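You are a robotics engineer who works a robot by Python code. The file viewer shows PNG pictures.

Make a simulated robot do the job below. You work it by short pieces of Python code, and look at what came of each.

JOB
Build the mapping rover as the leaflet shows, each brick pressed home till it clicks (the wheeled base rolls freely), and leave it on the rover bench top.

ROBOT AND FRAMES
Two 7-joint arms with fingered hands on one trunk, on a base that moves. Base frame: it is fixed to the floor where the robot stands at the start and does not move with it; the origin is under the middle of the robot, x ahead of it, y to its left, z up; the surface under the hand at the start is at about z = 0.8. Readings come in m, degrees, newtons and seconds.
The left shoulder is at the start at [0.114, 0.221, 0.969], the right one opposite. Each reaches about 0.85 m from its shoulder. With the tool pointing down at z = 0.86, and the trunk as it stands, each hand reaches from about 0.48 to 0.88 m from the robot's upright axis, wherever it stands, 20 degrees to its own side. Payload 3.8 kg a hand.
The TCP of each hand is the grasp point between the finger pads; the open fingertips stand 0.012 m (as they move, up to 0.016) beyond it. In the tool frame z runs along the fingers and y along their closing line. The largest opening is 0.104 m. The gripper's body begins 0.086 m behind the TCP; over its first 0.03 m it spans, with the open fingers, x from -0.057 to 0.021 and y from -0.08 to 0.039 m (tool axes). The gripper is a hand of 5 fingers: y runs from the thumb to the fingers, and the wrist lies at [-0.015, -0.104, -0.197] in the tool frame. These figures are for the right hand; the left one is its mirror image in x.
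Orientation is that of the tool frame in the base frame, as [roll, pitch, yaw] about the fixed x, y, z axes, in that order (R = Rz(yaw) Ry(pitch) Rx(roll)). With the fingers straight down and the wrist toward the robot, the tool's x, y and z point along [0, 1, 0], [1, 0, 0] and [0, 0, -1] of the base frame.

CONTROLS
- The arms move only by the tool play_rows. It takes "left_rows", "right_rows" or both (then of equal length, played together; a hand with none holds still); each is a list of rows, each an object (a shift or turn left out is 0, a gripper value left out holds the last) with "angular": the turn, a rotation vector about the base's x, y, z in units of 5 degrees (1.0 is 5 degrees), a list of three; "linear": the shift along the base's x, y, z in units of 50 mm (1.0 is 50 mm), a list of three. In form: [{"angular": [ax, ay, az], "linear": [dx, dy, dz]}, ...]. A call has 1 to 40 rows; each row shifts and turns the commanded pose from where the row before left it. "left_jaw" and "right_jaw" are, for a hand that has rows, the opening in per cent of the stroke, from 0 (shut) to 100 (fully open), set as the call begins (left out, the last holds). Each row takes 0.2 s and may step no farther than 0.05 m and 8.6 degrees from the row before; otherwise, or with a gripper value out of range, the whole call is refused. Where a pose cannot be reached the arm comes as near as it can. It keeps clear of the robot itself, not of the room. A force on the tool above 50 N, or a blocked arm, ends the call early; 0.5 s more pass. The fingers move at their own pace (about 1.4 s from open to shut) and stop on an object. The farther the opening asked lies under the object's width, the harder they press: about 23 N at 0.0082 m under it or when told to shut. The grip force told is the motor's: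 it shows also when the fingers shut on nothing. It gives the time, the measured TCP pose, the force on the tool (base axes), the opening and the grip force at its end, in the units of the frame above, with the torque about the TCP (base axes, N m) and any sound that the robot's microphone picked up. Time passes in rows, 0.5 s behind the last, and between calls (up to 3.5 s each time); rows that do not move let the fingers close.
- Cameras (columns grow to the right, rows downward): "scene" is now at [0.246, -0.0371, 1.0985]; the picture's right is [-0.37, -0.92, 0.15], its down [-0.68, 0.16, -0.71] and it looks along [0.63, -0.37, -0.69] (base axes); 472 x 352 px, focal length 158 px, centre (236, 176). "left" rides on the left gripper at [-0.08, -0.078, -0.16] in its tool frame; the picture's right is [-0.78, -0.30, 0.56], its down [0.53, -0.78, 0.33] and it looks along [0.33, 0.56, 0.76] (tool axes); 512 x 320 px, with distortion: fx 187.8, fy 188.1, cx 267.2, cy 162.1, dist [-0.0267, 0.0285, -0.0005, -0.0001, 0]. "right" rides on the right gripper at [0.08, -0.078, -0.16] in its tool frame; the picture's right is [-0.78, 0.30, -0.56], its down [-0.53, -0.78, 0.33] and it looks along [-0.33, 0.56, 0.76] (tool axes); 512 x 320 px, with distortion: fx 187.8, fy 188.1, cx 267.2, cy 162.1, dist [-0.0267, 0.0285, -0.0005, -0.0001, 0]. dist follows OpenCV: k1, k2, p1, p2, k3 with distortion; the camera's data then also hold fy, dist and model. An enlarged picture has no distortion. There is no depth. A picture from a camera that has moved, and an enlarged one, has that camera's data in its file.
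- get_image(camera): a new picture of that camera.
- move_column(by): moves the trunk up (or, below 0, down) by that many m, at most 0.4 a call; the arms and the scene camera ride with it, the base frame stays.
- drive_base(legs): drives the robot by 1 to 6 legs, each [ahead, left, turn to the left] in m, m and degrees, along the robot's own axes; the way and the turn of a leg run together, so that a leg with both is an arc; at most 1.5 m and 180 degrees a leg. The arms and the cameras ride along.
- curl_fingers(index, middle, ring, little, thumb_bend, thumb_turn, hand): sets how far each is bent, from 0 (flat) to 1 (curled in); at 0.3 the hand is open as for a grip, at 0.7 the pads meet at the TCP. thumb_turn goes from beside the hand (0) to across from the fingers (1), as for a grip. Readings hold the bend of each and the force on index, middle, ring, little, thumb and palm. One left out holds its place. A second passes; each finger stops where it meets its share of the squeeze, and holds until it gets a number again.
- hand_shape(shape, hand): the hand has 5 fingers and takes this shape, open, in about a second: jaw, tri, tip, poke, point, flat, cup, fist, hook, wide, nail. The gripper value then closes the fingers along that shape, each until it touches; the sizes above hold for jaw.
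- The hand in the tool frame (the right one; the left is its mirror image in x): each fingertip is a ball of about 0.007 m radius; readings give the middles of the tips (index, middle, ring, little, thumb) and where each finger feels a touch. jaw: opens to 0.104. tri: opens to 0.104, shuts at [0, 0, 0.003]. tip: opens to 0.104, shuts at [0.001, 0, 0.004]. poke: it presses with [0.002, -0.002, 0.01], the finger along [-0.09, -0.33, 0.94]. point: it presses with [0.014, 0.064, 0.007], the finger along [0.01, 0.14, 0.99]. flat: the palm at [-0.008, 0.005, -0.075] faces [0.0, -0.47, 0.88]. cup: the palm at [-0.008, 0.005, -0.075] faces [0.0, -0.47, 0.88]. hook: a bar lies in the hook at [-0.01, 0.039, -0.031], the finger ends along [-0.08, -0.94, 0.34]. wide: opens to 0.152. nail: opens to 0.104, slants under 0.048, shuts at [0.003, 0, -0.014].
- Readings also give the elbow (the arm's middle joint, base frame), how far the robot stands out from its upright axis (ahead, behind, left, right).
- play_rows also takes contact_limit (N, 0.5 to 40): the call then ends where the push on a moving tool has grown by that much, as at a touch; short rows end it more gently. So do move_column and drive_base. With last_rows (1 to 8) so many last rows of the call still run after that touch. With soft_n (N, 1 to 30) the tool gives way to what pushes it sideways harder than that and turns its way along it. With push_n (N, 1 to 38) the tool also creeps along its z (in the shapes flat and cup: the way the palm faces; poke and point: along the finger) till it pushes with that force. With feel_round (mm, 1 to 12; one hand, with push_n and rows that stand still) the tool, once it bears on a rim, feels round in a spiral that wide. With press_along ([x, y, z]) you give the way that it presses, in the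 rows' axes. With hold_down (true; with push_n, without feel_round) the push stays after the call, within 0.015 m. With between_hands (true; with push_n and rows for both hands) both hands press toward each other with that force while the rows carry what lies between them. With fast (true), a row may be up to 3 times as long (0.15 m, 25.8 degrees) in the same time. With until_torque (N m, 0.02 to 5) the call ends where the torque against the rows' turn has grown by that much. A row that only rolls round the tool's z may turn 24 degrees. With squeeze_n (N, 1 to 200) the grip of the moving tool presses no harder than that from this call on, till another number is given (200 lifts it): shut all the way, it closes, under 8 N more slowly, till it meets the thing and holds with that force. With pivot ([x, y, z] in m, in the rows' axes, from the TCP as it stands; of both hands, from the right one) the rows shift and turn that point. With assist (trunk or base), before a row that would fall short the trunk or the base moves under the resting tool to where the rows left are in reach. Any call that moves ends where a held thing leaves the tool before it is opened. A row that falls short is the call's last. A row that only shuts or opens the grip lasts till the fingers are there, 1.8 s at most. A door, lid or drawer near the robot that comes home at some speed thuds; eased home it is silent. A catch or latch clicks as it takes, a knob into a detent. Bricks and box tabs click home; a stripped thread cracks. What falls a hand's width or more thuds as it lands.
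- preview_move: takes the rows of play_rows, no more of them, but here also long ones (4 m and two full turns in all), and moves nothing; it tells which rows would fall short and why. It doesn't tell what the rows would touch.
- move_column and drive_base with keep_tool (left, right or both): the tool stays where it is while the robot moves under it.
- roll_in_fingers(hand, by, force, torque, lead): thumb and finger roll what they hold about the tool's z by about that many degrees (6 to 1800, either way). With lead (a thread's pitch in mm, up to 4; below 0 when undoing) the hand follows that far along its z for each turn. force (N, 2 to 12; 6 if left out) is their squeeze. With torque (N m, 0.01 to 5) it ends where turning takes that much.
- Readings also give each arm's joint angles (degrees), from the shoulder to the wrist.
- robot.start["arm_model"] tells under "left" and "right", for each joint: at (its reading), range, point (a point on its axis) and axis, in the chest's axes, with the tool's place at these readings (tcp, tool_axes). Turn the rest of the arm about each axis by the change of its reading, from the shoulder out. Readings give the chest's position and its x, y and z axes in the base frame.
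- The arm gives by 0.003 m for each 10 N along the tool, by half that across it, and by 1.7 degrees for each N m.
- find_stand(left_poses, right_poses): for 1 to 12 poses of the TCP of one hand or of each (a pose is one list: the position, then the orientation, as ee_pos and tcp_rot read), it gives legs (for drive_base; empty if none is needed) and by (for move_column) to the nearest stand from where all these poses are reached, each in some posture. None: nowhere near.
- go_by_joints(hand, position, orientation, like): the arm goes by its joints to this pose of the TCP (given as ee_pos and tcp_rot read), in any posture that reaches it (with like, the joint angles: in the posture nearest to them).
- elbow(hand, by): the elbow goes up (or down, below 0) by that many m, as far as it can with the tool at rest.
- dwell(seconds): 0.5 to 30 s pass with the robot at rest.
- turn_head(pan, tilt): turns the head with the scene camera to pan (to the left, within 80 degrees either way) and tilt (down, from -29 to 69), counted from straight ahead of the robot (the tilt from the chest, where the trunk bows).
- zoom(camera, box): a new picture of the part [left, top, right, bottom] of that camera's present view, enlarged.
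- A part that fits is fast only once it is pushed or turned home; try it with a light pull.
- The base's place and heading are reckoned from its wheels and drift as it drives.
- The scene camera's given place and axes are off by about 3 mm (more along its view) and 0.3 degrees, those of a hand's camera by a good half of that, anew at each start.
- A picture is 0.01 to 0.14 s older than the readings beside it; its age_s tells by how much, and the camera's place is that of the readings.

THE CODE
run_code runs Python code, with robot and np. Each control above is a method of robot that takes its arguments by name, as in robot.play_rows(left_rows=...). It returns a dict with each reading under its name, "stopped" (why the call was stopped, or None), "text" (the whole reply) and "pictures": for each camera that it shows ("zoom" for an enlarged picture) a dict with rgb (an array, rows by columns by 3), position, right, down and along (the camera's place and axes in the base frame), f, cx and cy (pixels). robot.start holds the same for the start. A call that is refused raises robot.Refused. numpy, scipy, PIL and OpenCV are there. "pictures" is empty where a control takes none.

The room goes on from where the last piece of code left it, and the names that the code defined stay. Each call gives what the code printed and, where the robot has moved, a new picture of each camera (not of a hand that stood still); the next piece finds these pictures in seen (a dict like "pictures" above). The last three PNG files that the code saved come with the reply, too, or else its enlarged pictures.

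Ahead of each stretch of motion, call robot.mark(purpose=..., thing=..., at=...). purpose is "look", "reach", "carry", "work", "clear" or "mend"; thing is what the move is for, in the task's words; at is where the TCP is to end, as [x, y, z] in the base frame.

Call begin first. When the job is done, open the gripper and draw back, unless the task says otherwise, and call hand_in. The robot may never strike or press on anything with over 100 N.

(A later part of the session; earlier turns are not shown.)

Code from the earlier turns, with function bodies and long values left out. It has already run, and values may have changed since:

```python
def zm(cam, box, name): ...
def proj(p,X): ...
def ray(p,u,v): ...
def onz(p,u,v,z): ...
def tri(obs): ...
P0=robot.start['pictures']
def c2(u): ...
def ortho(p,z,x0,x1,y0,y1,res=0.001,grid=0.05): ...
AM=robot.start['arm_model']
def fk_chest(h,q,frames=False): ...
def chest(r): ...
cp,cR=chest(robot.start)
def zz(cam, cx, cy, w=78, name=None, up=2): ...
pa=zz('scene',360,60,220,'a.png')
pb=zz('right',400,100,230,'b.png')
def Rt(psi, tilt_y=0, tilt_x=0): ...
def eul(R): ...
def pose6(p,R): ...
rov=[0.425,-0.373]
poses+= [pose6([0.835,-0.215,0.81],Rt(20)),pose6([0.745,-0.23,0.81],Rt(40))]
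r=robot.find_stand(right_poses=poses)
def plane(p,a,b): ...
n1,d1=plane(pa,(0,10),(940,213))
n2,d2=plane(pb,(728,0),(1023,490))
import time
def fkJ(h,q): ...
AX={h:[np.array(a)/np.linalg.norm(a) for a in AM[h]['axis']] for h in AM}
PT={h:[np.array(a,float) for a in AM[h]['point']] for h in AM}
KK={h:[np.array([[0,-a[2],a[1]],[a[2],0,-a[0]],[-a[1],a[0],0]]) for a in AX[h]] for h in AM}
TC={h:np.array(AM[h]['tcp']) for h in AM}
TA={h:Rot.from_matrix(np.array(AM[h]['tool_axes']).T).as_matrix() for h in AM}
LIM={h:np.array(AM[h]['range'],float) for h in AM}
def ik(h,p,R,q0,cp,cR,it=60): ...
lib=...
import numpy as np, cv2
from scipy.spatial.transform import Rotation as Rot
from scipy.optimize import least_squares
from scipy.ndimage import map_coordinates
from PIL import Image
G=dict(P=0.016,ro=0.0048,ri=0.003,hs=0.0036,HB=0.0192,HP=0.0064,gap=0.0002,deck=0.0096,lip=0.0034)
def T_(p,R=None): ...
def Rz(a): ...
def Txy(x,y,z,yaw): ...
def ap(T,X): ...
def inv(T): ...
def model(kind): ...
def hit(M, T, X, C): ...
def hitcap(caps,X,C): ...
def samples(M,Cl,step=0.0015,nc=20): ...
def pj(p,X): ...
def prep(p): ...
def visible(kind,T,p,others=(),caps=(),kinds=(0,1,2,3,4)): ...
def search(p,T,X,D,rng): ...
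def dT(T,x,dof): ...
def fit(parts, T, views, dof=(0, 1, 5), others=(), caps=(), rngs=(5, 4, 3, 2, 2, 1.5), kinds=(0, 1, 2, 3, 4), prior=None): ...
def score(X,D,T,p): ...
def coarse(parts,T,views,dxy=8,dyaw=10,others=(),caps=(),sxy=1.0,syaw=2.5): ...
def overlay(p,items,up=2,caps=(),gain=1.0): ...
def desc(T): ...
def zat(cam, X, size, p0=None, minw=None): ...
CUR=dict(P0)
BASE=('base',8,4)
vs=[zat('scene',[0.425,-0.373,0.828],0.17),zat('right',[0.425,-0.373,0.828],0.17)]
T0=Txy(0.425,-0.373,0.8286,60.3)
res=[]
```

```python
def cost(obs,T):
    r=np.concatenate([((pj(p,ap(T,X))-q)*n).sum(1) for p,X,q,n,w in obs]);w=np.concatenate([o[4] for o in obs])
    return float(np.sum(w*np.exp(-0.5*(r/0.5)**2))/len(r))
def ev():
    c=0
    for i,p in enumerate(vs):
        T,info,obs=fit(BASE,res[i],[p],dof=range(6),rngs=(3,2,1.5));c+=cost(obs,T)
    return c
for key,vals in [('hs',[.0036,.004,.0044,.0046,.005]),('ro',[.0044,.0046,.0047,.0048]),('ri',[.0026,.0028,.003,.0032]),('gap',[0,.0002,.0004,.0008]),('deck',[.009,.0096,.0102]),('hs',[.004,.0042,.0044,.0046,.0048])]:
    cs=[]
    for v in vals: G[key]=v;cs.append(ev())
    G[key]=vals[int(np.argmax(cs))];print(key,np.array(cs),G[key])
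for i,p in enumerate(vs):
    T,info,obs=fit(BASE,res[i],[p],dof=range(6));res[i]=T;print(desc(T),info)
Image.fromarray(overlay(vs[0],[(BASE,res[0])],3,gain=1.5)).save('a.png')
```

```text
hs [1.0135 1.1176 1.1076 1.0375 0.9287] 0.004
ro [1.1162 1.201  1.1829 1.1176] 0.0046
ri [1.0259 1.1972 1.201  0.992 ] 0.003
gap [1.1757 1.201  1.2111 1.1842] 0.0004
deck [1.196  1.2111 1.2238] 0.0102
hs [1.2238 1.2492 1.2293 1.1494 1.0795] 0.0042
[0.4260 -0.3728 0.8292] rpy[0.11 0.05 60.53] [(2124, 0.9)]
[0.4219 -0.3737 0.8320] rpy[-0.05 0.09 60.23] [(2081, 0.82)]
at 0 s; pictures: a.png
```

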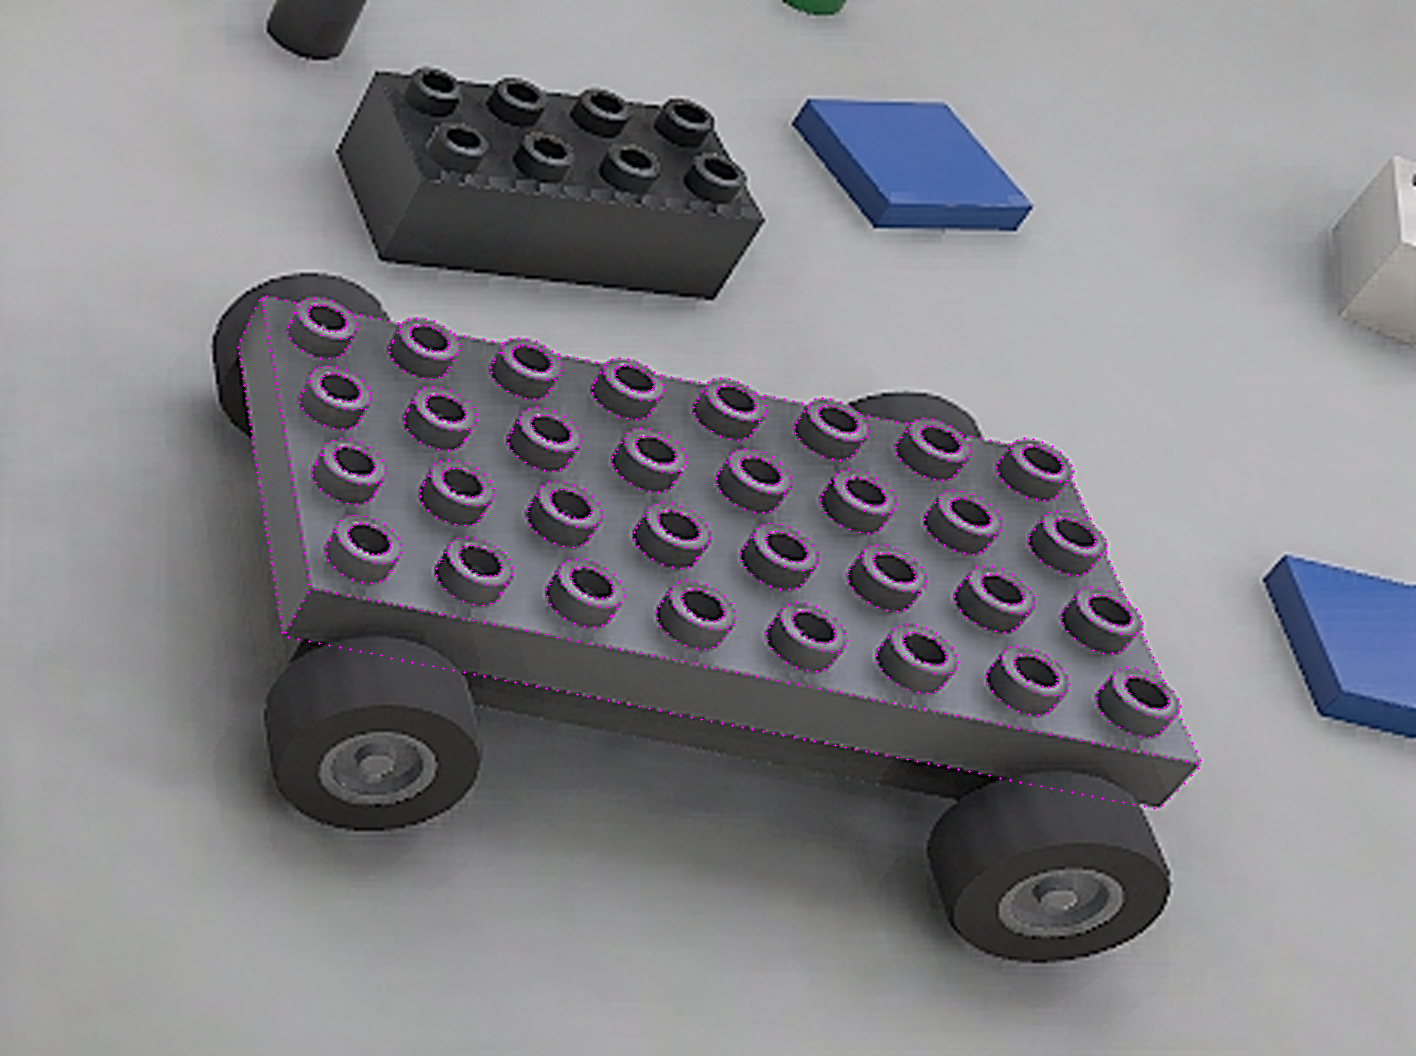

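```python
G['hs']=0.0043;G['ro']=0.00465;G['ri']=0.0029
B24=('brick',4,2);B22=('brick',2,2);SL=('slope',2,4);TL=('tile',2,2);P44=('plate',4,4);P22=('plate',2,2);RD=('round',1,1);RP=('rplate',1,1)
init=dict(whiteA=(B24,0.745,-0.228,-50),whiteB=(B24,0.812,-0.338,-115),whiteC=(B24,0.445,-0.618,55),slope=(SL,0.668,-0.378,-150),
 black24=(B24,0.517,-0.432,68),tile1=(TL,0.512,-0.522,-10),tile2=(TL,0.384,-0.507,-35),plate=(P44,0.415,-0.752,-25),orange=(B22,0.752,-0.42,-35),
 yel1=(RD,0.672,-0.551,0),yel2=(RD,0.835,-0.214,0),bplate=(P22,0.682,-0.487,5),greyA=(B22,0.753,-0.324,0),greyB=(B22,0.722,-0.551,-15),red=(B22,0.302,-0.621,45),
 green=(RP,0.571,-0.548,0),blk1=(RD,0.578,-0.425,0),blk2=(RD,0.424,-0.683,0),otile=(TL,0.243,-0.693,0),blue=(B22,0.505,-0.267,15))
KIND={k:v[0] for k,v in init.items()}
ZT={'right':0.800,'scene':0.7972}
est={}
t0=time.time()
for cam,names in [('right',['whiteA','whiteB','slope','black24','tile1','tile2','orange','yel1','bplate','greyA','greyB','red','blk1','blue'])]:
    tiles=[]
    for n in names:
        k,x,y,ya=init[n];T=Txy(x,y,ZT[cam],ya)
        p=zat(cam,[x,y,0.81],0.09)
        T,s=coarse(k,T,[p],8,0 if k[1]==1 else 15,sxy=1.5,syaw=3)
        T,info,obs=fit(k,T,[p],dof=(0,1) if k[1]==1 else (0,1,5))
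        T4,info4,_=fit(k,T,[p],dof=(0,1,2) if k[1]==1 else (0,1,2,5),rngs=(2,2,1.5))
        est[n,cam]=T;print(n,desc(T),info,'free z %.4f'%T4[2,3])
        im=overlay(p,[(k,T)],2,gain=1.5);u,v=(pj(p,T[:3,3]+[0,0,0.01])*2).astype(int)
        im=np.pad(im,((300,300),(300,300),(0,0)));tiles.append(im[v+300-130:v+300+130,u+300-150:u+300+150])
def mosaic(tiles,nc,name):
    tiles=list(tiles)
    while len(tiles)%nc: tiles.append(np.zeros_like(tiles[0]))
    Image.fromarray(np.vstack([np.hstack(tiles[i:i+nc]) for i in range(0,len(tiles),nc)])).save(name)
mosaic(tiles,5,'a.png');print(time.time()-t0)
```

```text
whiteA [0.7431 -0.2349 0.8000] rpy[0.00 0.00 -32.28] [(643, 0.84)] free z 0.7985
whiteB [0.8073 -0.3449 0.8000] rpy[0.00 0.00 -111.98] [(649, 0.76)] free z 0.7983
slope [0.6662 -0.3823 0.8000] rpy[0.00 0.00 -149.39] [(463, 0.65)] free z 0.7974
black24 [0.5144 -0.4333 0.8000] rpy[0.00 0.00 67.71] [(670, 0.78)] free z 0.7987
tile1 [0.5089 -0.5254 0.8000] rpy[0.00 0.00 -14.13] [(138, 0.88)] free z 0.7973
tile2 [0.3830 -0.5102 0.8000] rpy[0.00 0.00 -33.94] [(139, 0.94)] free z 0.7982
orange [0.7502 -0.4247 0.8000] rpy[0.00 0.00 -36.53] [(374, 0.76)] free z 0.7953
yel1 [0.6693 -0.5520 0.8000] rpy[0.00 0.00 0.00] [(134, 0.48)] free z 0.7818
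bplate [0.6797 -0.4903 0.8000] rpy[0.00 0.00 6.73] [(351, 0.81)] free z 0.7955
greyA [0.7506 -0.3281 0.8000] rpy[0.00 0.00 -4.12] [(375, 0.75)] free z 0.7979
greyB [0.7218 -0.5542 0.8000] rpy[0.00 0.00 -16.65] [(375, 0.71)] free z 0.7993
red [0.3020 -0.6245 0.8000] rpy[0.00 0.00 37.67] [(382, 0.9)] free z 0.7982
blk1 [0.5733 -0.4267 0.8000] rpy[0.00 0.00 0.00] [(138, 0.61)] free z 0.7897
blue [0.5037 -0.2737 0.8000] rpy[0.00 0.00 16.95] [(386, 0.73)] free z 0.7979
19.567280292510986
at 0 s; pictures: a.png
```

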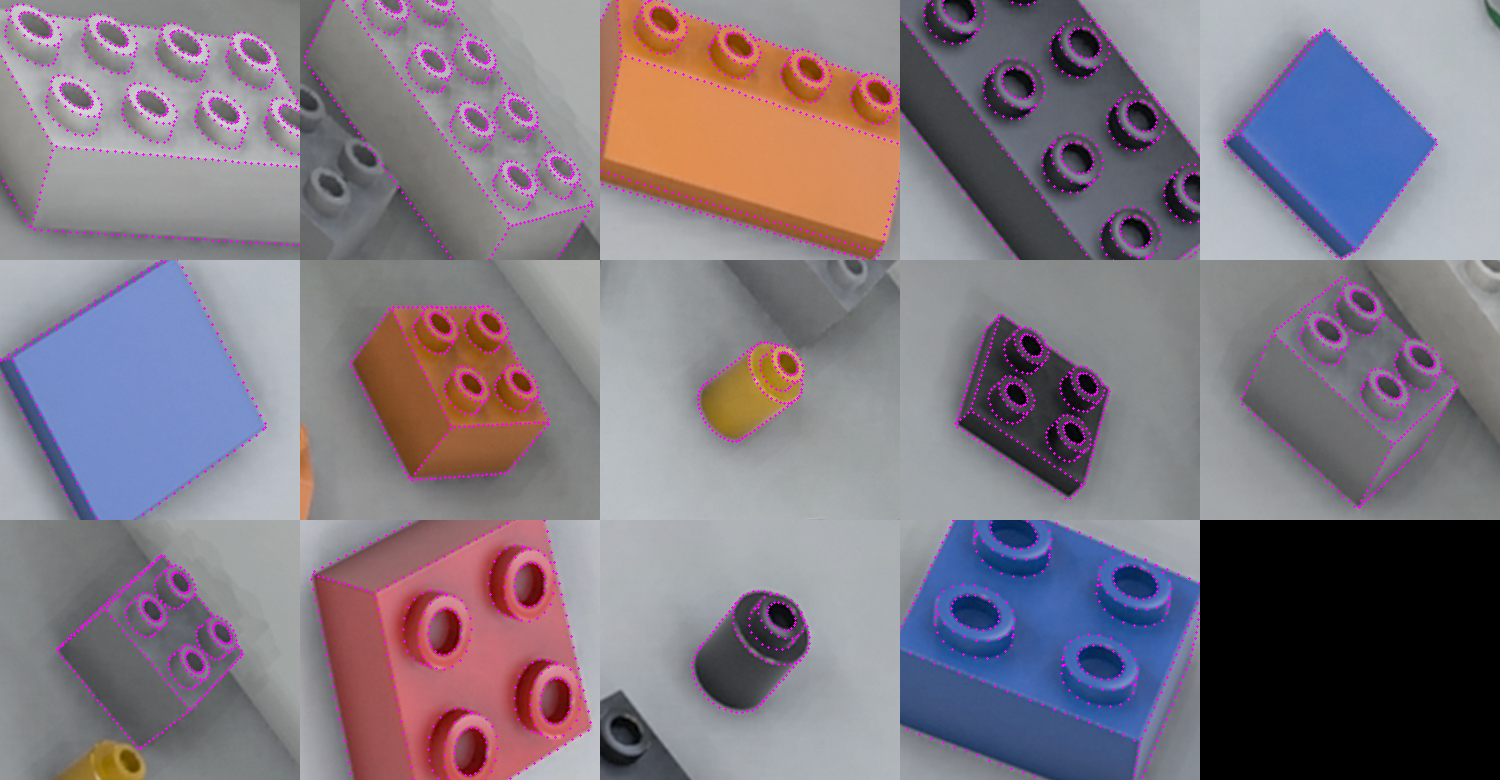

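```python
pz=zz('right',110,60,220,'a.png')
LO=np.array([0.449,-0.146]);ld=np.array([0.862,-0.507]);ls=np.array([0.507,0.862])
def lf(X): X=np.asarray(X);return np.array([(X[:2]-LO)@ld,(X[:2]-LO)@ls,X[2]])
for uv in [(167,62),(139,26),(30,65),(47,24),(128,0)]: print(uv,lf(onz(P0['right'],*uv,0.8)))
for n in ['whiteC','plate','green','blk2','otile']:
    k,x,y,ya=init[n];T=Txy(x,y,0.7962,ya)
    p=zat('scene',[x,y,0.81],0.09)
    T,s=coarse(k,T,[p],12,0 if k[1]==1 else 21,sxy=2,syaw=3)
    T,info,obs=fit(k,T,[p],dof=(0,1) if k[1]==1 else (0,1,5))
    est[n,'scene']=T;print(n,desc(T),info)
```

```text
(167, 62) [ 0.1914 -0.0019  0.8   ]
(139, 26) [0.1795 0.0839 0.8   ]
(30, 65) [ 0.0026 -0.0029  0.8   ]
(47, 24) [0.0473 0.0669 0.8   ]
(128, 0) [0.19   0.1443 0.8   ]
whiteC [0.4460 -0.6193 0.7962] rpy[0.00 0.00 41.32] [(631, 0.89)]
plate [0.4214 -0.7547 0.7962] rpy[0.00 0.00 -26.76] [(1104, 0.88)]
green [0.5699 -0.5518 0.7962] rpy[0.00 0.00 0.00] [(117, 0.85)]
blk2 [0.4248 -0.6905 0.7962] rpy[0.00 0.00 0.00] [(133, 0.77)]
otile [0.2420 -0.6985 0.7962] rpy[0.00 0.00 -13.24] [(138, 0.97)]
at 0 s; pictures: a.png
```

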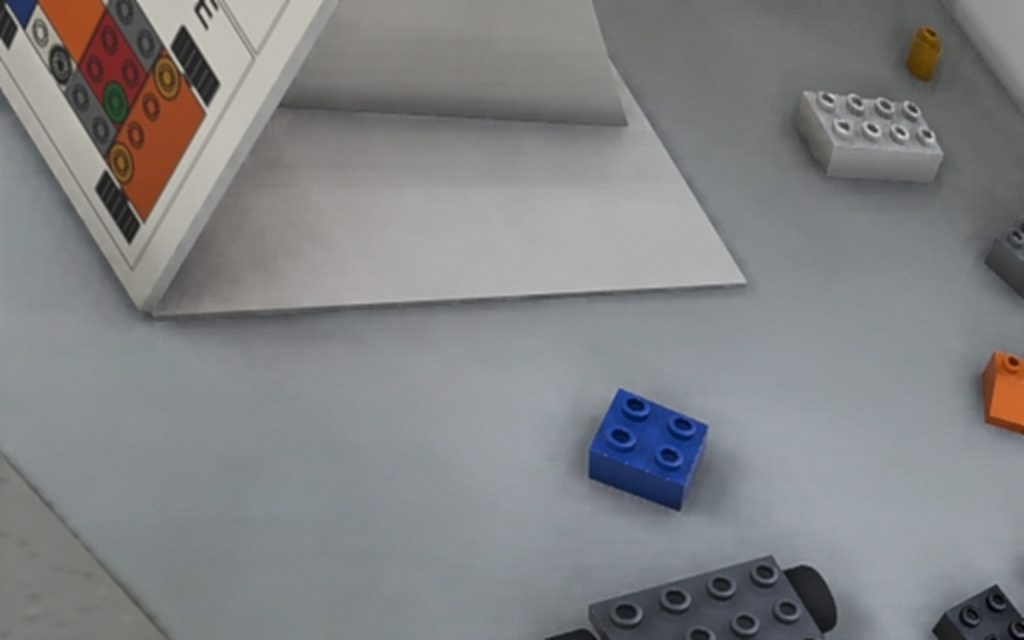

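```python
LOG=[]
def show(r,h='right',full=False):
    global ST
    ST=r;LOG.append({k:v for k,v in r.items() if k!='pictures'})
    if full: print(r['text']);return
    known=('t:','left_','right_','trunk','robot x','stands','chest','head')
    extra=[l for l in r['text'].split('\n') if not l.startswith(known)]
    print('t',r['t'],'pos',r[h+'_ee_pos'],'rot',r[h+'_tcp_rot'],'F',r[h+'_ft_force'],'open',r[h+'_opening'],'grip',r[h+'_finger_force'],r[h+'_finger forces'],'stopped',r['stopped'],extra)
robot.mark(purpose='reach',thing='white 2x4 brick',at=[0.743,-0.235,0.812])
r=robot.move_column(by=0.12);show(r,full=True)
r=robot.hand_shape(shape='tri',hand='right');show(r,full=True)
```

```text
t: 2.0
left_ee_pos: [0.4931, -0.0728, 1.2152]
left_tcp_rot: [-179.7, -0.1, 90.1]
left_ft_force: [0.3, -0.1, 0.3]
left_torque: [0.0, 0.02, -0.01]
left_opening: 0.1037
left_finger_force: 0.0
left_shape: jaw
left_bend: [0.3, 0.3, 0.3, 0.3, 0.3, 0.97]
left_finger forces: [0.0, 0.0, 0.1, 0.0, 0.0, 0.0]
left_fingertips: [[-0.006, 0.0579, 0.0025], [0.0107, 0.0595, 0.0045], [0.0282, 0.0602, -0.0005], [0.0437, 0.0572, -0.0188], [0.0003, -0.0593, 0.0017]]
left_joint angles: [117.9, 0.8, -56.7, 76.2, 60.8, -115.0, 62.9]
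left_elbow: [0.3342, 0.2017, 1.2161]
right_ee_pos: [0.366, -0.4711, 1.1085]
right_tcp_rot: [-179.8, -0.1, 90.1]
right_ft_force: [-0.1, 0.5, -0.4]
right_torque: [0.03, 0.03, 0.01]
right_opening: 0.1036
right_finger_force: 0.1
right_shape: jaw
right_bend: [0.3, 0.3, 0.3, 0.3, 0.3, 0.97]
right_finger forces: [0.0, 0.0, 0.0, 0.1, 0.0, 0.1]
right_fingertips: [[0.006, 0.0585, 0.0037], [-0.0114, 0.0589, 0.0042], [-0.0283, 0.0592, 0.0003], [-0.0425, 0.0573, -0.0188], [-0.0002, -0.0594, 0.0019]]
right_joint angles: [19.2, 67.0, 47.7, 114.9, 77.9, -113.9, 7.9]
right_elbow: [0.0942, -0.4991, 1.0224]
trunk travel left (down, up): [-0.195, 0.261]
robot x, y, heading: [-0.0018, -0.0029, -0.0]
stands out: [0.569, 0.32, 0.295, 0.562]
chest position: [0.0217, -0.0011, 1.1201]
chest axes: [[0.9837, 0.0001, -0.1797], [0.0, 1.0, 0.0003], [0.1797, -0.0003, 0.9837]]
head pan, tilt: [-23.6, 24.1]
t: 2.9
left_ee_pos: [0.4925, -0.0725, 1.2168]
left_tcp_rot: [-179.8, -0.1, 90.1]
left_ft_force: [-0.1, 0.3, 0.1]
left_torque: [0.01, -0.02, -0.01]
left_opening: 0.1037
left_finger_force: 0.2
left_shape: jaw
left_bend: [0.3, 0.3, 0.3, 0.3, 0.3, 0.97]
left_finger forces: [0.0, 0.0, 0.0, 0.0, 0.0, 0.0]
left_fingertips: [[-0.006, 0.0579, 0.0025], [0.0107, 0.0595, 0.0045], [0.0282, 0.0602, -0.0005], [0.0437, 0.0572, -0.0188], [0.0003, -0.0593, 0.0017]]
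left_joint angles: [118.0, 0.8, -56.6, 76.3, 60.8, -115.1, 63.1]
left_elbow: [0.3357, 0.2006, 1.2191]
right_ee_pos: [0.3658, -0.4708, 1.1104]
right_tcp_rot: [-179.8, -0.1, 90.0]
right_ft_force: [0.3, 1.3, 0.2]
right_torque: [-0.02, -0.01, 0.0]
right_opening: 0.1018
right_finger_force: 0.2
right_shape: tri
right_bend: [0.31, 0.3, 0.92, 0.92, 0.3, 0.97]
right_finger forces: [0.1, 0.1, 0.1, 0.1, 0.0, 0.0]
right_fingertips: [[0.0079, 0.058, 0.0027], [-0.009, 0.059, 0.0033], [-0.0246, -0.0079, -0.0498], [-0.0359, -0.01, -0.0566], [-0.0002, -0.0594, 0.0019]]
right_joint angles: [19.3, 67.1, 47.8, 114.8, 78.0, -114.0, 7.9]
right_elbow: [0.0967, -0.4981, 1.0254]
trunk travel left (down, up): [-0.195, 0.261]
robot x, y, heading: [-0.0018, -0.0029, -0.0]
stands out: [0.568, 0.32, 0.296, 0.562]
chest position: [0.0212, -0.0009, 1.1201]
chest axes: [[0.9838, 0.0, -0.1792], [0.0, 1.0, 0.0001], [0.1792, -0.0001, 0.9838]]
head pan, tilt: [-23.6, 24.1]
at 3 s; pictures: scene, right, left
```

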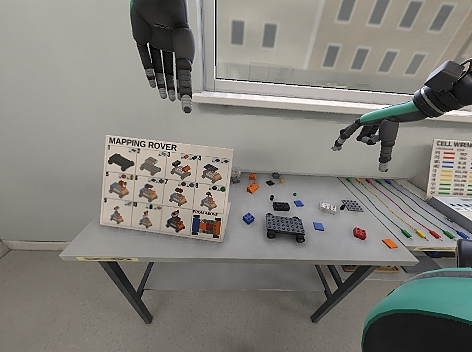

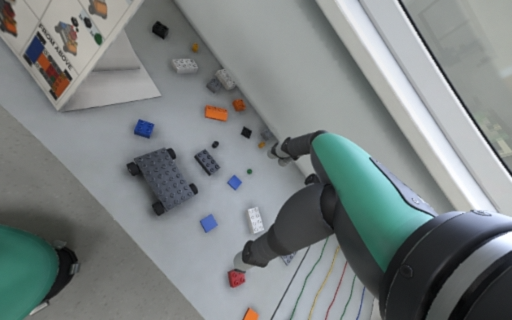

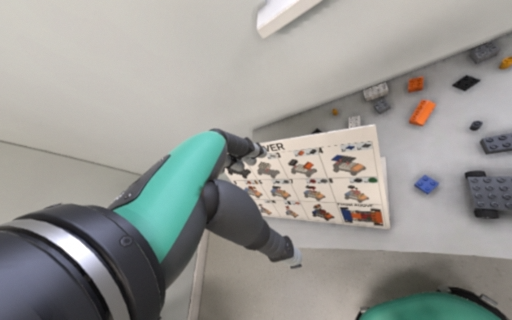

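```python
CUR=dict(seen)
for k in CUR: print(k,CUR[k]['position'],CUR[k]['along'])
print(onz(CUR['right'],160,29,0.81),onz(CUR['right'],195,47,0.81))
KIND['black22']=B22
tiles=[]
def tile(p,items,X=None,half=(150,130),up=2,caps=()):
    X=items[0][1][:3,3]+[0,0,0.01] if X is None else X
    im=overlay(p,items,up,caps,gain=1.5);u,v=(pj(p,X)*up).astype(int)
    im=np.pad(im,((900,900),(900,900),(0,0)));return im[v+900-half[1]:v+900+half[1],u+900-half[0]:u+900+half[0]]
for n,uv,dy in [('black22',(160,29),45),('yel2',(195,47),0),('green',(249.5,171),0),('whiteC',(255,220),20),('otile',(251,314),45)]:
    k=KIND[n];X=onz(CUR['right'],*uv,0.81 if k[0] in('brick','round') else 0.804);T=Txy(X[0],X[1],0.799,41 if n=='whiteC' else 0)
    p=zat('right',X,0.09)
    T,s=coarse(k,T,[p],8,dy,sxy=2,syaw=4.5)
    T,info,obs=fit(k,T,[p],dof=(0,1) if k[1]==1 else (0,1,5));est[n,'right']=T;print(n,desc(T),info,lf(T[:3,3]));tiles.append(tile(p,[(k,T)]))
CAL=[]
for cam in ['scene','right']:
    p=zat(cam,[0.425,-0.373,0.828],0.17)
    T,s=coarse(BASE,Txy(0.424,-0.373,0.830,60.3),[p],5,0)
    T,info,obs=fit(BASE,T,[p],dof=range(6));print(cam,desc(T),info);CAL.append((cam,p,T))
mosaic(tiles,5,'a.png')
for uv in [(150,323),(313,322)]: print('leg foot',onz(CUR['scene'],*uv,0))
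Image.fromarray(ortho(zz('right',220,90,200),0.799,0.6,1.0,-0.7,0.05,0.0007,0.05)).save('b.png')
```

```text
scene [ 0.1651 -0.0372  1.2659] [ 0.7496 -0.3656 -0.5518]
right [ 0.2888 -0.3907  1.2719] [ 0.5556 -0.3329 -0.7619]
left [ 0.413  -0.1528  1.3767] [ 0.5542  0.3344 -0.7624]
[ 0.8014 -0.1225  0.81  ] [ 0.8386 -0.2135  0.81  ]
black22 [0.8000 -0.1251 0.7990] rpy[0.00 0.00 11.12] [(372, 0.81)] [0.2919 0.1959 0.799 ]
yel2 [0.8369 -0.2156 0.7990] rpy[0.00 0.00 0.00] [(135, 0.45)] [0.3696 0.1367 0.799 ]
green [0.5647 -0.5522 0.7990] rpy[0.00 0.00 0.00] [(126, 0.79)] [ 0.3057 -0.2915  0.799 ]
whiteC [0.4402 -0.6184 0.7990] rpy[0.00 0.00 40.95] [(672, 0.9)] [ 0.2319 -0.4116  0.799 ]
otile [0.2406 -0.6973 0.7990] rpy[0.00 0.00 -13.39] [(72, 0.5)] [ 0.0999 -0.5809  0.799 ]
scene [0.4262 -0.3730 0.8292] rpy[0.10 0.14 60.52] [(2149, 0.89)]
right [0.4218 -0.3729 0.8320] rpy[-0.32 0.09 60.21] [(2068, 0.81)]
leg foot [0.6014 0.2273 0.    ]
leg foot [ 0.2312 -0.6884 -0.    ]
at 3 s; pictures: a.png, b.png
```

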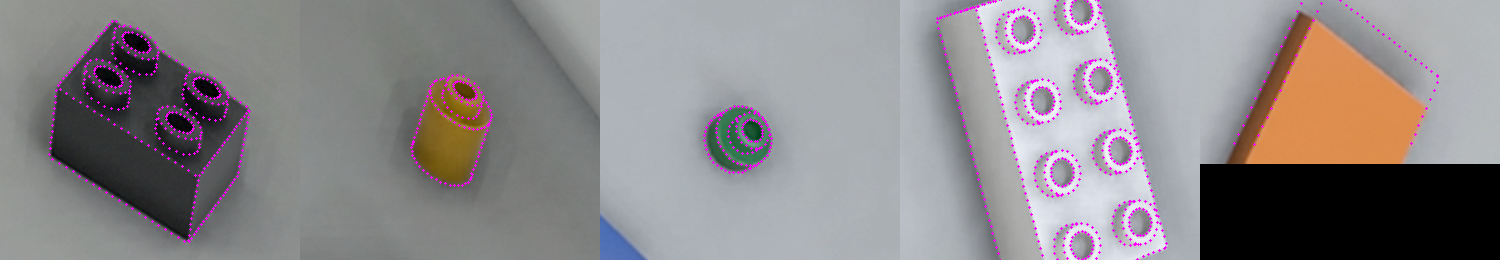

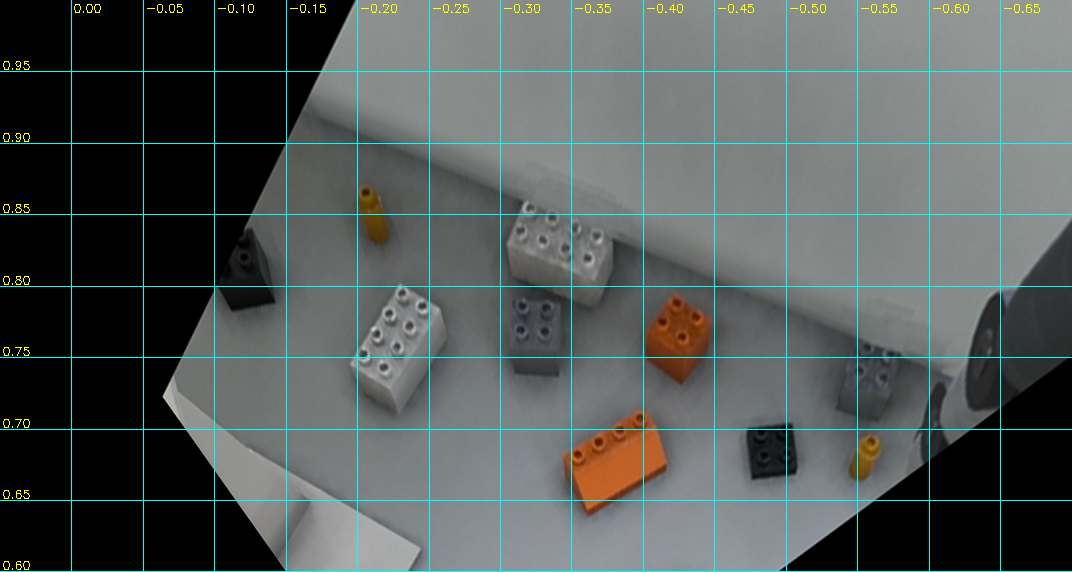

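```python
def fs(lst):
    r=robot.find_stand(right_poses=[pose6(p,R) for p,R in lst]);return r['legs'],r['by']
rv=[([0.423,-0.373,0.845],Rt(-30)),([0.423,-0.373,0.845],Rt(60)),([0.423,-0.373,0.97],Rt(-30)),([0.423,-0.373,0.97],Rt(60))]
print('whiteA',fs([([0.743,-0.235,0.812],Rt(58))]))
print('whiteA+rover',fs([([0.743,-0.235,0.812],Rt(58))]+rv[:2]))
print('black22',fs([([0.80,-0.125,0.812],Rt(101))]))
print('black22 tilt',fs([([0.80,-0.125,0.812],Rt(11,30))]),fs([([0.80,-0.125,0.812],Rt(11,-30))]))
print('yel2',fs([([0.837,-0.216,0.812],Rt(40))]))
print('whiteB',fs([([0.807,-0.345,0.812],Rt(-22))]))
pw=zz('scene',50,240,100,'a.png'); ps=zz('scene',225,95,100,'b.png'); pl=zz('left',290,30,120,'c.png')
```

```text
whiteA ([[0.15, -0.075, 0.0]], 0.0)
whiteA+rover ([[0.225, 0.15, 0.0]], 0.0)
black22 ([[0.3, 0.075, 0.0]], 0.0)
black22 tilt ([[0.15, 0.0, 0.0]], -0.1) ([[0.15, 0.075, 0.0]], 0.0)
yel2 ([[0.225, 0.0, 0.0]], 0.0)
whiteB ([[0.15, 0.0, 0.0]], -0.1)
at 3 s; pictures: scene, a.png, b.png, c.png
```

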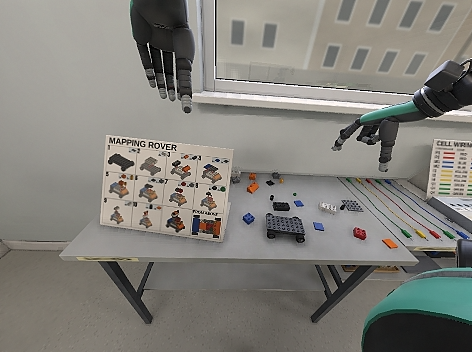

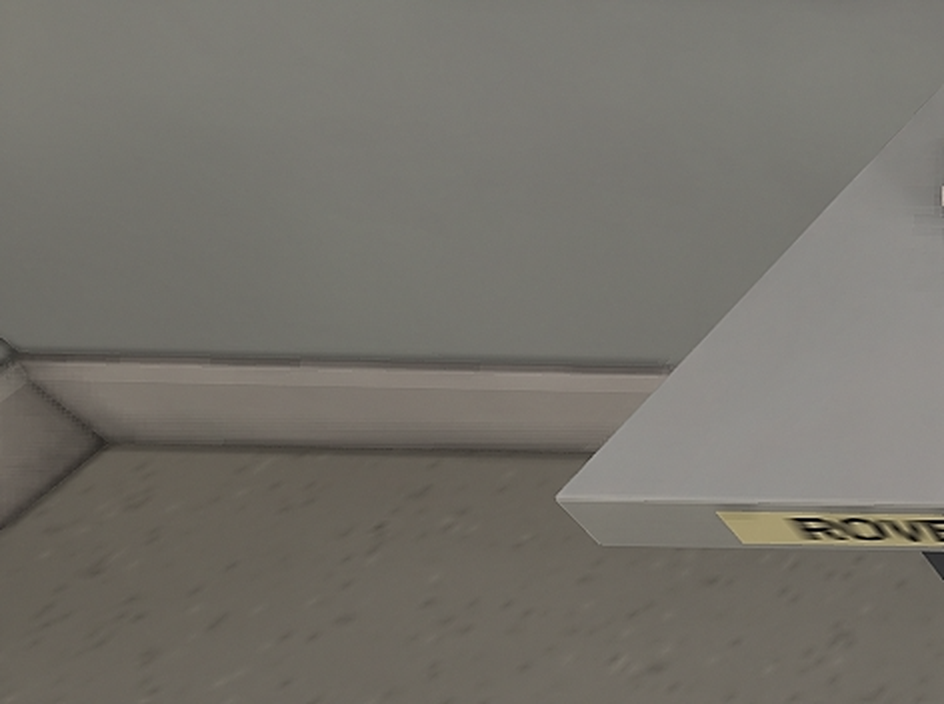

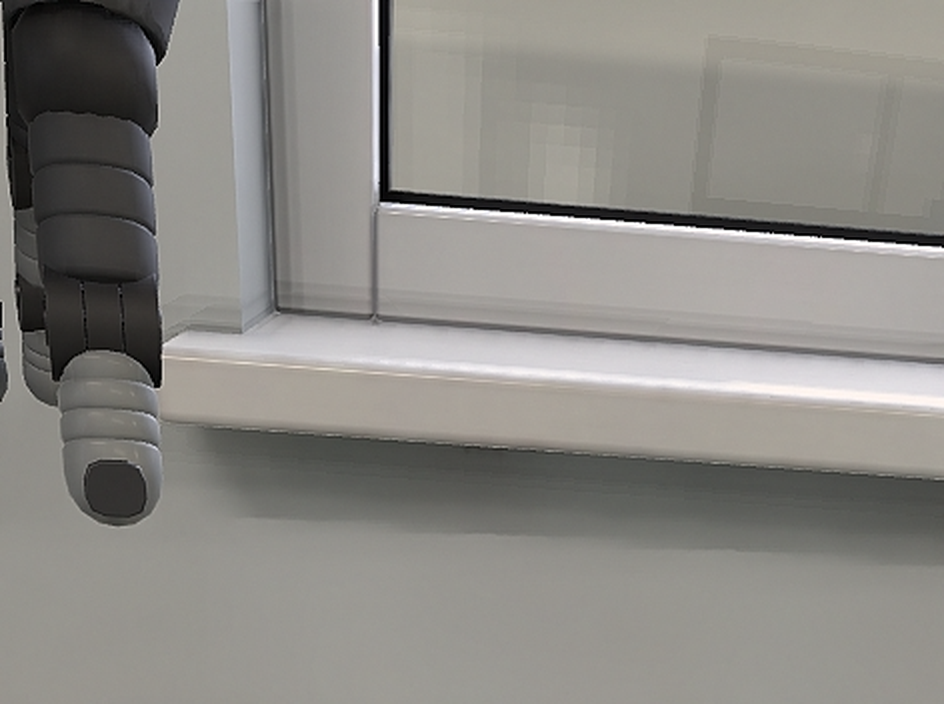

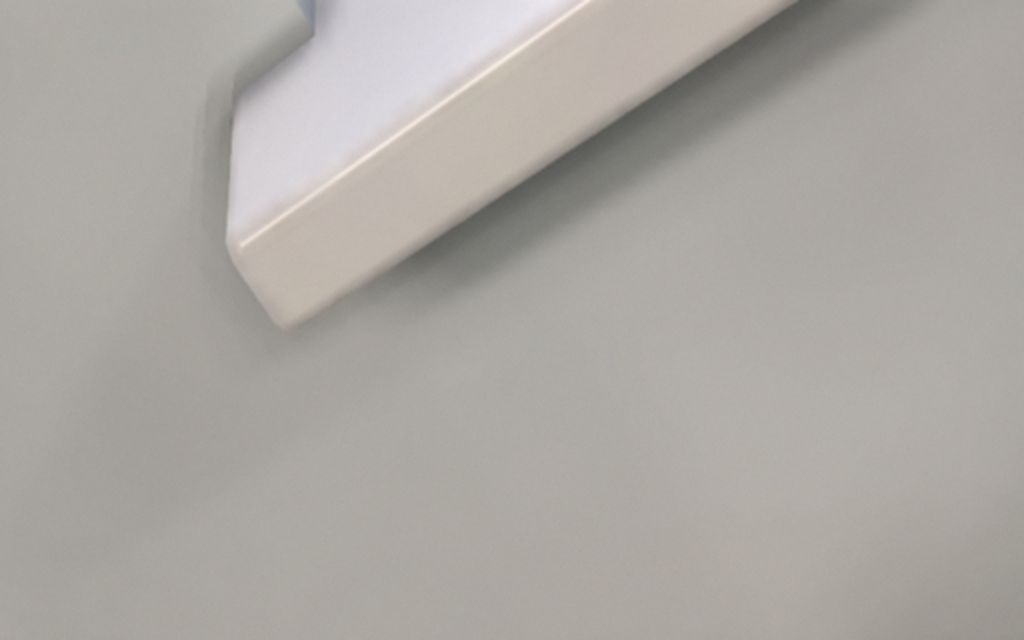

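```python
nb=np.array([np.cos(np.radians(-21.98)),np.sin(np.radians(-21.98)),0]);tb=np.array([-nb[1],nb[0],0])
def bc(X): X=np.asarray(X);return np.array([X@nb,X@tb,X[2]])
X,e=tri([(ps,c2(242),c2(332)),(pl,c2(315),c2(34))]);print('wall at sill',bc(X),e)
X,e=tri([(ps,c2(181),c2(332)),(pl,c2(236),c2(92))]);print('wall at sill',bc(X),e)
print('sill front',bc(onz(pl,c2(240),c2(247),X[2])))
for uv in [(108,442),(590,454)]: print('skirting foot',bc(onz(pw,c2(uv[0]),c2(uv[1]),0)))
print('bench corner',bc(onz(pw,c2(557),c2(497),0.797)))
# robot base seen in the two right-camera pictures
for a,b in [((70,268),(77,261)),((45,243),(58,243)),((0,229),(0,224))]:
    print(tri([(P0['right'],*a),(CUR['right'],*b)]))
for zt in [0.1,0.2,0.3,0.4]: print(zt,[onz(CUR['right'],*uv,zt)[:2] for uv in [(78,262),(55,243),(25,228),(0,224),(60,285),(30,312)]])
```

```text
wall at sill [0.9176 0.154  1.1791] [0.0006302994269265258, 0.0006302994269265034]
wall at sill [0.9269 0.1825 1.1759] [0.00020129584448958958, 0.0002012958444895583]
sill front [0.8585 0.1785 1.1759]
skirting foot [0.9052 1.6537 0.    ]
skirting foot [0.9026 1.2811 0.    ]
bench corner [0.4259 0.4896 0.797 ]
(array([ 0.2182, -0.3171,  0.5512]), [0.006753302466343979, 0.0067533024663440225])
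(array([ 0.2215, -0.1903,  0.2324]), [0.0001688205904959107, 0.00016882059049592025])
(array([ 0.367 , -0.8204,  2.4985]), [0.01709798892434638, 0.017097988924346434])
0.1 [array([ 0.1725, -0.2652]), array([ 0.2103, -0.1573]), array([ 0.2308, -0.0514]), array([0.2251, 0.0068]), array([ 0.0967, -0.2707]), array([ 0.0209, -0.2575])]
0.2 [array([ 0.1824, -0.2759]), array([ 0.217 , -0.1772]), array([ 0.2358, -0.0804]), array([ 0.2305, -0.0271]), array([ 0.1131, -0.2809]), array([ 0.0437, -0.2688])]
0.3 [array([ 0.1923, -0.2866]), array([ 0.2237, -0.1971]), array([ 0.2407, -0.1093]), array([ 0.236, -0.061]), array([ 0.1295, -0.2911]), array([ 0.0666, -0.2802])]
0.4 [array([ 0.2022, -0.2973]), array([ 0.2304, -0.217 ]), array([ 0.2457, -0.1383]), array([ 0.2414, -0.0949]), array([ 0.1458, -0.3014]), array([ 0.0895, -0.2916])]
at 3 s; pictures: none, as the robot has not moved
```

```python
cp1,cR1=chest(ST)
LP=np.array([[*(LO+ld*(0.151*a)+ls*s),0.8+0.262*a] for a in np.linspace(0,1,16) for s in np.linspace(0,0.42,22)]+
            [[*(LO+ld*(0.185-0.034*a)+ls*s),0.8+0.262*a] for a in np.linspace(0,1,14) for s in np.linspace(0.084,0.34,14)])
def armcaps(pts,p,R):
    return [(pts[1],pts[3],0.06),(pts[3],pts[5],0.055),(pts[5],p+R@[-0.017,-0.01,-0.09],0.048),(p+R@[0.08,-0.078,-0.16],p+R@[0.03,-0.08,-0.17],0.03)]
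def clear(caps):
    out=9
    for a,b,r in caps:
        S=a+(b-a)*np.linspace(0,1,10)[:,None]
        out=min(out,np.linalg.norm(S[:,None]-LP[None],axis=2).min()-r)
    return out
def stand_chest(x,y,hd): 
    return np.array([x,y,0])+Rz(hd)@(cp1-[-0.0018,-0.0029,0]),Rz(hd)@cR1
def evalpose(st,p,R,seed=[30,50,50,90,60,-60,0]):
    c,cr=stand_chest(*st);q,err,mg,pts=ik('right',p,R,seed,c,cr,it=35)
    if err>0.002: return None
    return mg,clear(armcaps(pts,np.array(p),R)),q,pts
tests=dict(r60lo=([.423,-.373,.84],60),r60hi=([.423,-.373,.98],60),r150lo=([.423,-.373,.84],150),r150hi=([.423,-.373,.95],150),rm30lo=([.423,-.373,.84],-30),rm30hi=([.423,-.373,.95],-30),
 wA=([.743,-.235,.812],58),wB=([.807,-.345,.812],-22),yel2=([.837,-.216,.812],45),greyB=([.722,-.554,.812],-17),sl120=([.666,-.382,.812],120.6),slm59=([.666,-.382,.812],-59.4),plate=([.42,-.755,.8],63),ot=([.24,-.7,.8],77),b22=([.8,-.125,.812],101))
print(' '*22,' '.join('%7s'%k for k in tests))
for hd in [-22,0,20]:
  for n_,t_ in [(0.10,0.05),(0.10,-0.05),(0.16,0.05),(0.16,-0.05),(0.16,-0.15),(0.22,0.05),(0.22,-0.05),(0.22,-0.15)]:
    xy=nb*n_+tb*t_;s=''
    for k,(p,psi) in tests.items():
        e=evalpose((xy[0],xy[1],hd),p,Rt(psi))
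        s+=' %7s'%('-' if e is None else '%d/%d'%(e[0],min(e[1]*100,20)))
    print('%4d n%.2f t%5.2f      '%(hd,n_,t_),s)
```

```text
r60lo   r60hi  r150lo  r150hi  rm30lo  rm30hi      wA      wB    yel2   greyB   sl120   slm59   plate      ot     b22
 -22 n0.10 t 0.05          32/17   30/17       -       -    5/12    3/16       -       -       -       -       -    22/3       -    4/20       -
 -22 n0.10 t-0.05          27/17   27/17       -       -    7/12    5/16       -       -       -   17/20       -    21/3       -   18/20       -
 -22 n0.16 t 0.05          19/17   18/17       -       -       -       -    34/7    31/7       -   50/20       -    14/3       -   10/20       -
 -22 n0.16 t-0.05          14/17   14/17       -       -       -       -    18/7    16/7       -   44/20       -    12/3   17/20   17/20       -
 -22 n0.16 t-0.15          16/17   15/17       -       -    6/12    5/16       -       -       -   35/20       -    13/3   26/20   23/20       -
 -22 n0.22 t 0.05           8/17    7/17       -       -       -       -    43/7    38/9    27/7   47/20   13/17    11/3       -    8/20       -
 -22 n0.22 t-0.05           2/17    1/17       -       -       -       -    30/7    27/9     1/4   43/20   16/17     8/3   21/20   11/20       -
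 -22 n0.22 t-0.15           4/17    3/17       -       -       -       -    11/7     8/9       -   41/20   15/17     5/3   30/20   17/20       -
   0 n0.10 t 0.05          19/17   18/17   10/14       -       -       -    41/7    43/7    25/1   51/20    4/10    15/3       -    2/20       -
   0 n0.10 t-0.05          12/17   11/17   13/14    4/14       -       -    44/7    41/7       -   48/20       -    14/3   13/20    6/20       -
   0 n0.16 t 0.05           9/17    8/17    6/14       -       -       -    43/7    37/9    46/7   49/20   13/17    12/3       -    0/20    26/0
   0 n0.16 t-0.05           0/17    0/17   16/14    7/14       -       -    45/7    35/9    37/7   45/20   17/17    12/3   17/20    4/20       -
   0 n0.16 t-0.15              -       -   21/14   14/14       -       -    39/7    34/9       -   40/20   18/17     9/3   23/20    9/20       -
   0 n0.22 t 0.05           0/17       -    4/14       -       -       -    41/7   32/10    46/7   45/20   18/17    12/3    8/20    0/20    31/6
   0 n0.22 t-0.05              -       -    8/14    6/14       -       -    45/7   28/10    45/7   39/20   21/17    10/3   14/20    3/20    26/4
   0 n0.22 t-0.15              -       -   14/14   13/14       -       -    44/7   28/10    29/7   37/20   24/17     6/3   20/20    7/20       -
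  20 n0.10 t 0.05          17/17    8/17       -       -       -       -    45/7    41/8    46/6   48/20   11/16    14/3       -       -    24/0
  20 n0.10 t-0.05           5/17    5/17    5/14       -       -       -    45/7    37/9    48/7   47/20   14/17    16/3    8/20    1/20       -
  20 n0.16 t 0.05           9/17    6/17    0/14       -       -       -    41/7    37/9    48/7   42/19   17/17    12/3       -       -    30/5
  20 n0.16 t-0.05              -       -    5/14       -       -       -    45/7   32/10    48/7   42/20   21/17    14/3    7/20    0/20    31/5
  20 n0.16 t-0.15              -       -   11/14   10/14       -       -    47/7   28/10    50/7   41/20   22/17    12/3   13/20    5/20       -
  20 n0.22 t 0.05           2/16    1/16       -       -       -       -    27/7   27/10    42/7   38/15   14/15     5/3       -       -    35/8
  20 n0.22 t-0.05              -       -       -       -       -       -    31/7   27/10    48/7   29/20   27/17    10/3    6/20    0/20    35/8
  20 n0.22 t-0.15              -       -    0/14       -       -       -    42/7   21/11    48/7   27/20   28/17     8/3   12/20    3/20    35/8
at 3 s; pictures: none, as the robot has not moved
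```

```python
lib2=r'''
from scipy.spatial.transform import Slerp
def tool(r=None,h='right'):
    r=r or ST
    return T_(r[h+'_ee_pos'],Rot.from_euler('xyz',r[h+'_tcp_rot'],degrees=True).as_matrix())
def rv(Ra,Rb): return Rot.from_matrix(Rb@Ra.T).as_rotvec()
def lerpT(A,B,s): return T_(A[:3,3]+(B[:3,3]-A[:3,3])*s,Rot.from_rotvec(rv(A[:3,:3],B[:3,:3])*s).as_matrix()@A[:3,:3])
def dist6(A,B,v,w): return max(np.linalg.norm(B[:3,3]-A[:3,3])/v,np.degrees(np.linalg.norm(rv(A[:3,:3],B[:3,:3])))/w)
def path(Ts,v=0.04,w=7.5,blend=0.45,acc=0.34):
    # poses, one a row, along a line through Ts with rounded corners, eased at both ends
    D=[Ts[0]]
    for i in range(1,len(Ts)-1):
        a=lerpT(Ts[i],Ts[i-1],blend);b=lerpT(Ts[i],Ts[i+1],blend);l=D[-1]
        D+=[lerpT(l,a,s) for s in np.linspace(0,1,8)[1:]]
        D+=[lerpT(lerpT(a,Ts[i],s),lerpT(Ts[i],b,s),s) for s in np.linspace(0,1,14)[1:]]
    l=D[-1];D+=[lerpT(l,Ts[-1],s) for s in np.linspace(0,1,8)[1:]]
    S=np.r_[0,np.cumsum([dist6(D[i],D[i+1],v,w)+1e-9 for i in range(len(D)-1)])];L=S[-1]
    n=1
    while True:
        st=np.array([min(1,acc*(i+1),acc*(n-i)) for i in range(n)])
        if st.sum()>=L: break
        n+=1
    out=[]
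    for s in np.cumsum(st)/st.sum()*L:
        i=min(np.searchsorted(S,s)-1,len(D)-2);out.append(lerpT(D[i],D[i+1],min(1,(s-S[i])/(S[i+1]-S[i]))))
    return out
def rows_of(T0,Ps):
    R=[];l=T0
    for T in Ps:
        R.append(dict(linear=[float(x) for x in (T[:3,3]-l[:3,3])/0.05],angular=[float(x) for x in np.degrees(rv(l[:3,:3],T[:3,:3]))/5]));l=T
    return R
STILL=dict(linear=[0,0,0],angular=[0,0,0])
def track(Ps,h='right'):
    c,cr=chest(ST);q=np.array(ST[h+'_joint angles'],float);out=[]
    for T in Ps:
        q,err,mg,pts=ik(h,T[:3,3],T[:3,:3],q,c,cr,it=10);out.append((q,err,mg,pts))
    return out
def check(Ps,h='right'):
    tr=track(Ps,h);cl=[];wl=[];lo=[]
    for T,(q,err,mg,pts) in zip(Ps,tr):
        caps=armcaps(pts,T[:3,3],T[:3,:3]);cl.append(clear(caps+[(T[:3,3],ap(T,[0,0,-0.08]),0.04)]))
        wl.append(min(0.918-max(a@nb,b@nb)-r for a,b,r in caps));lo.append(pts[3][2])
    print('rows %d leaflet %.3f wall %.3f elbow z>=%.2f joint margin %.0f ik err %.4f'%(len(Ps),min(cl),min(wl),min(lo),min(t[2] for t in tr),max(t[1] for t in tr)),'end q',np.round(tr[-1][0]))
def preview(Ps,h='right'):
    r=robot.preview_move(**{h+'_rows':rows_of(tool(h=h),Ps)});print('preview:',r['text'])
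def upd(r):
    for k,p in r['pictures'].items(): CUR[k]=p
def play(Ps,h='right',jaw=None,still=0,T0=None,quiet=False,**kw):
    rows=rows_of(tool(h=h) if T0 is None else T0,Ps)+[STILL]*still
    a={h+'_rows':rows}
    if jaw is not None: a[h+'_jaw']=float(np.clip(jaw,0,100))
    r=robot.play_rows(**a,**kw);show(r,h);upd(r);return r
def fresh():
    for c in('scene','right'):
        r=robot.get_image(camera=c);upd(r)
def tips(h='right'): return np.array(ST[h+'_fingertips'])
def mark(purpose,thing,at): robot.mark(purpose=purpose,thing=thing,at=[float(x) for x in at])
'''
open('bl2.py','w').write(lib2);exec(lib2)
mark('reach','white 2x4 brick',[0.743,-0.235,0.815])
r=robot.drive_base(legs=[[0.10,0,0]]);show(r);print(r['robot x, y, heading'],r['chest position']);upd(r)
fresh()
for cam in ['scene','right']:
    p=zat(cam,[0.425,-0.373,0.828],0.17)
    T,s=coarse(BASE,Txy(0.424,-0.373,0.830,60.3),[p],7,1,syaw=1)
    T,info,obs=fit(BASE,T,[p],dof=range(6));print(cam,desc(T),info);CAL.append((cam,p,T))
p=zat('right',est['whiteA','right'][:3,3],0.09)
T,s=coarse(B24,est['whiteA','right']@T_([0,0,-0.001]),[p],7,0);T,info,obs=fit(B24,T,[p]);print(desc(T),info);TA_=T
G0=T_([T[0,3],T[1,3],0.850],Rt(57.7))
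Ps=path([tool(),T_([0.67,-0.42,0.96],Rt(50)),T_([0.735,-0.27,0.875],Rt(57.7)),G0]);check(Ps);preview(Ps)
```

```text
t 5.0 pos [0.4645, -0.4715, 1.1111] rot [-179.8, -0.1, 89.9] F [1.1, 0.4, 0.6] open 0.1018 grip 0.1 [0.0, 0.0, 0.1, 0.0, 0.0, 0.0] stopped None []
[0.1043, 0.0013, -0.3] [0.1216, 0.0006, 1.1202]
scene [0.4264 -0.3736 0.8294] rpy[0.10 0.16 60.44] [(2174, 0.9)]
right [0.4208 -0.3738 0.8326] rpy[0.23 0.30 60.20] [(1954, 0.88)]
[0.7433 -0.2347 0.7990] rpy[0.00 0.00 -32.33] [(667, 0.88)]
rows 15 leaflet 0.053 wall 0.074 elbow z>=0.99 joint margin 3 ik err 0.0000 end q [ 65.  34. -35.  65.  76. -78. -46.]
preview: every row is in reach
right fingertips at the last pose, as now bent (base frame): [[0.768, -0.181, 0.847], [0.783, -0.19, 0.846], [0.761, -0.254, 0.905], [0.769, -0.262, 0.912], [0.712, -0.285, 0.848]]
at 5 s; pictures: scene, right, left, 078_zoom.png, 079_zoom.png, 080_zoom.png
```

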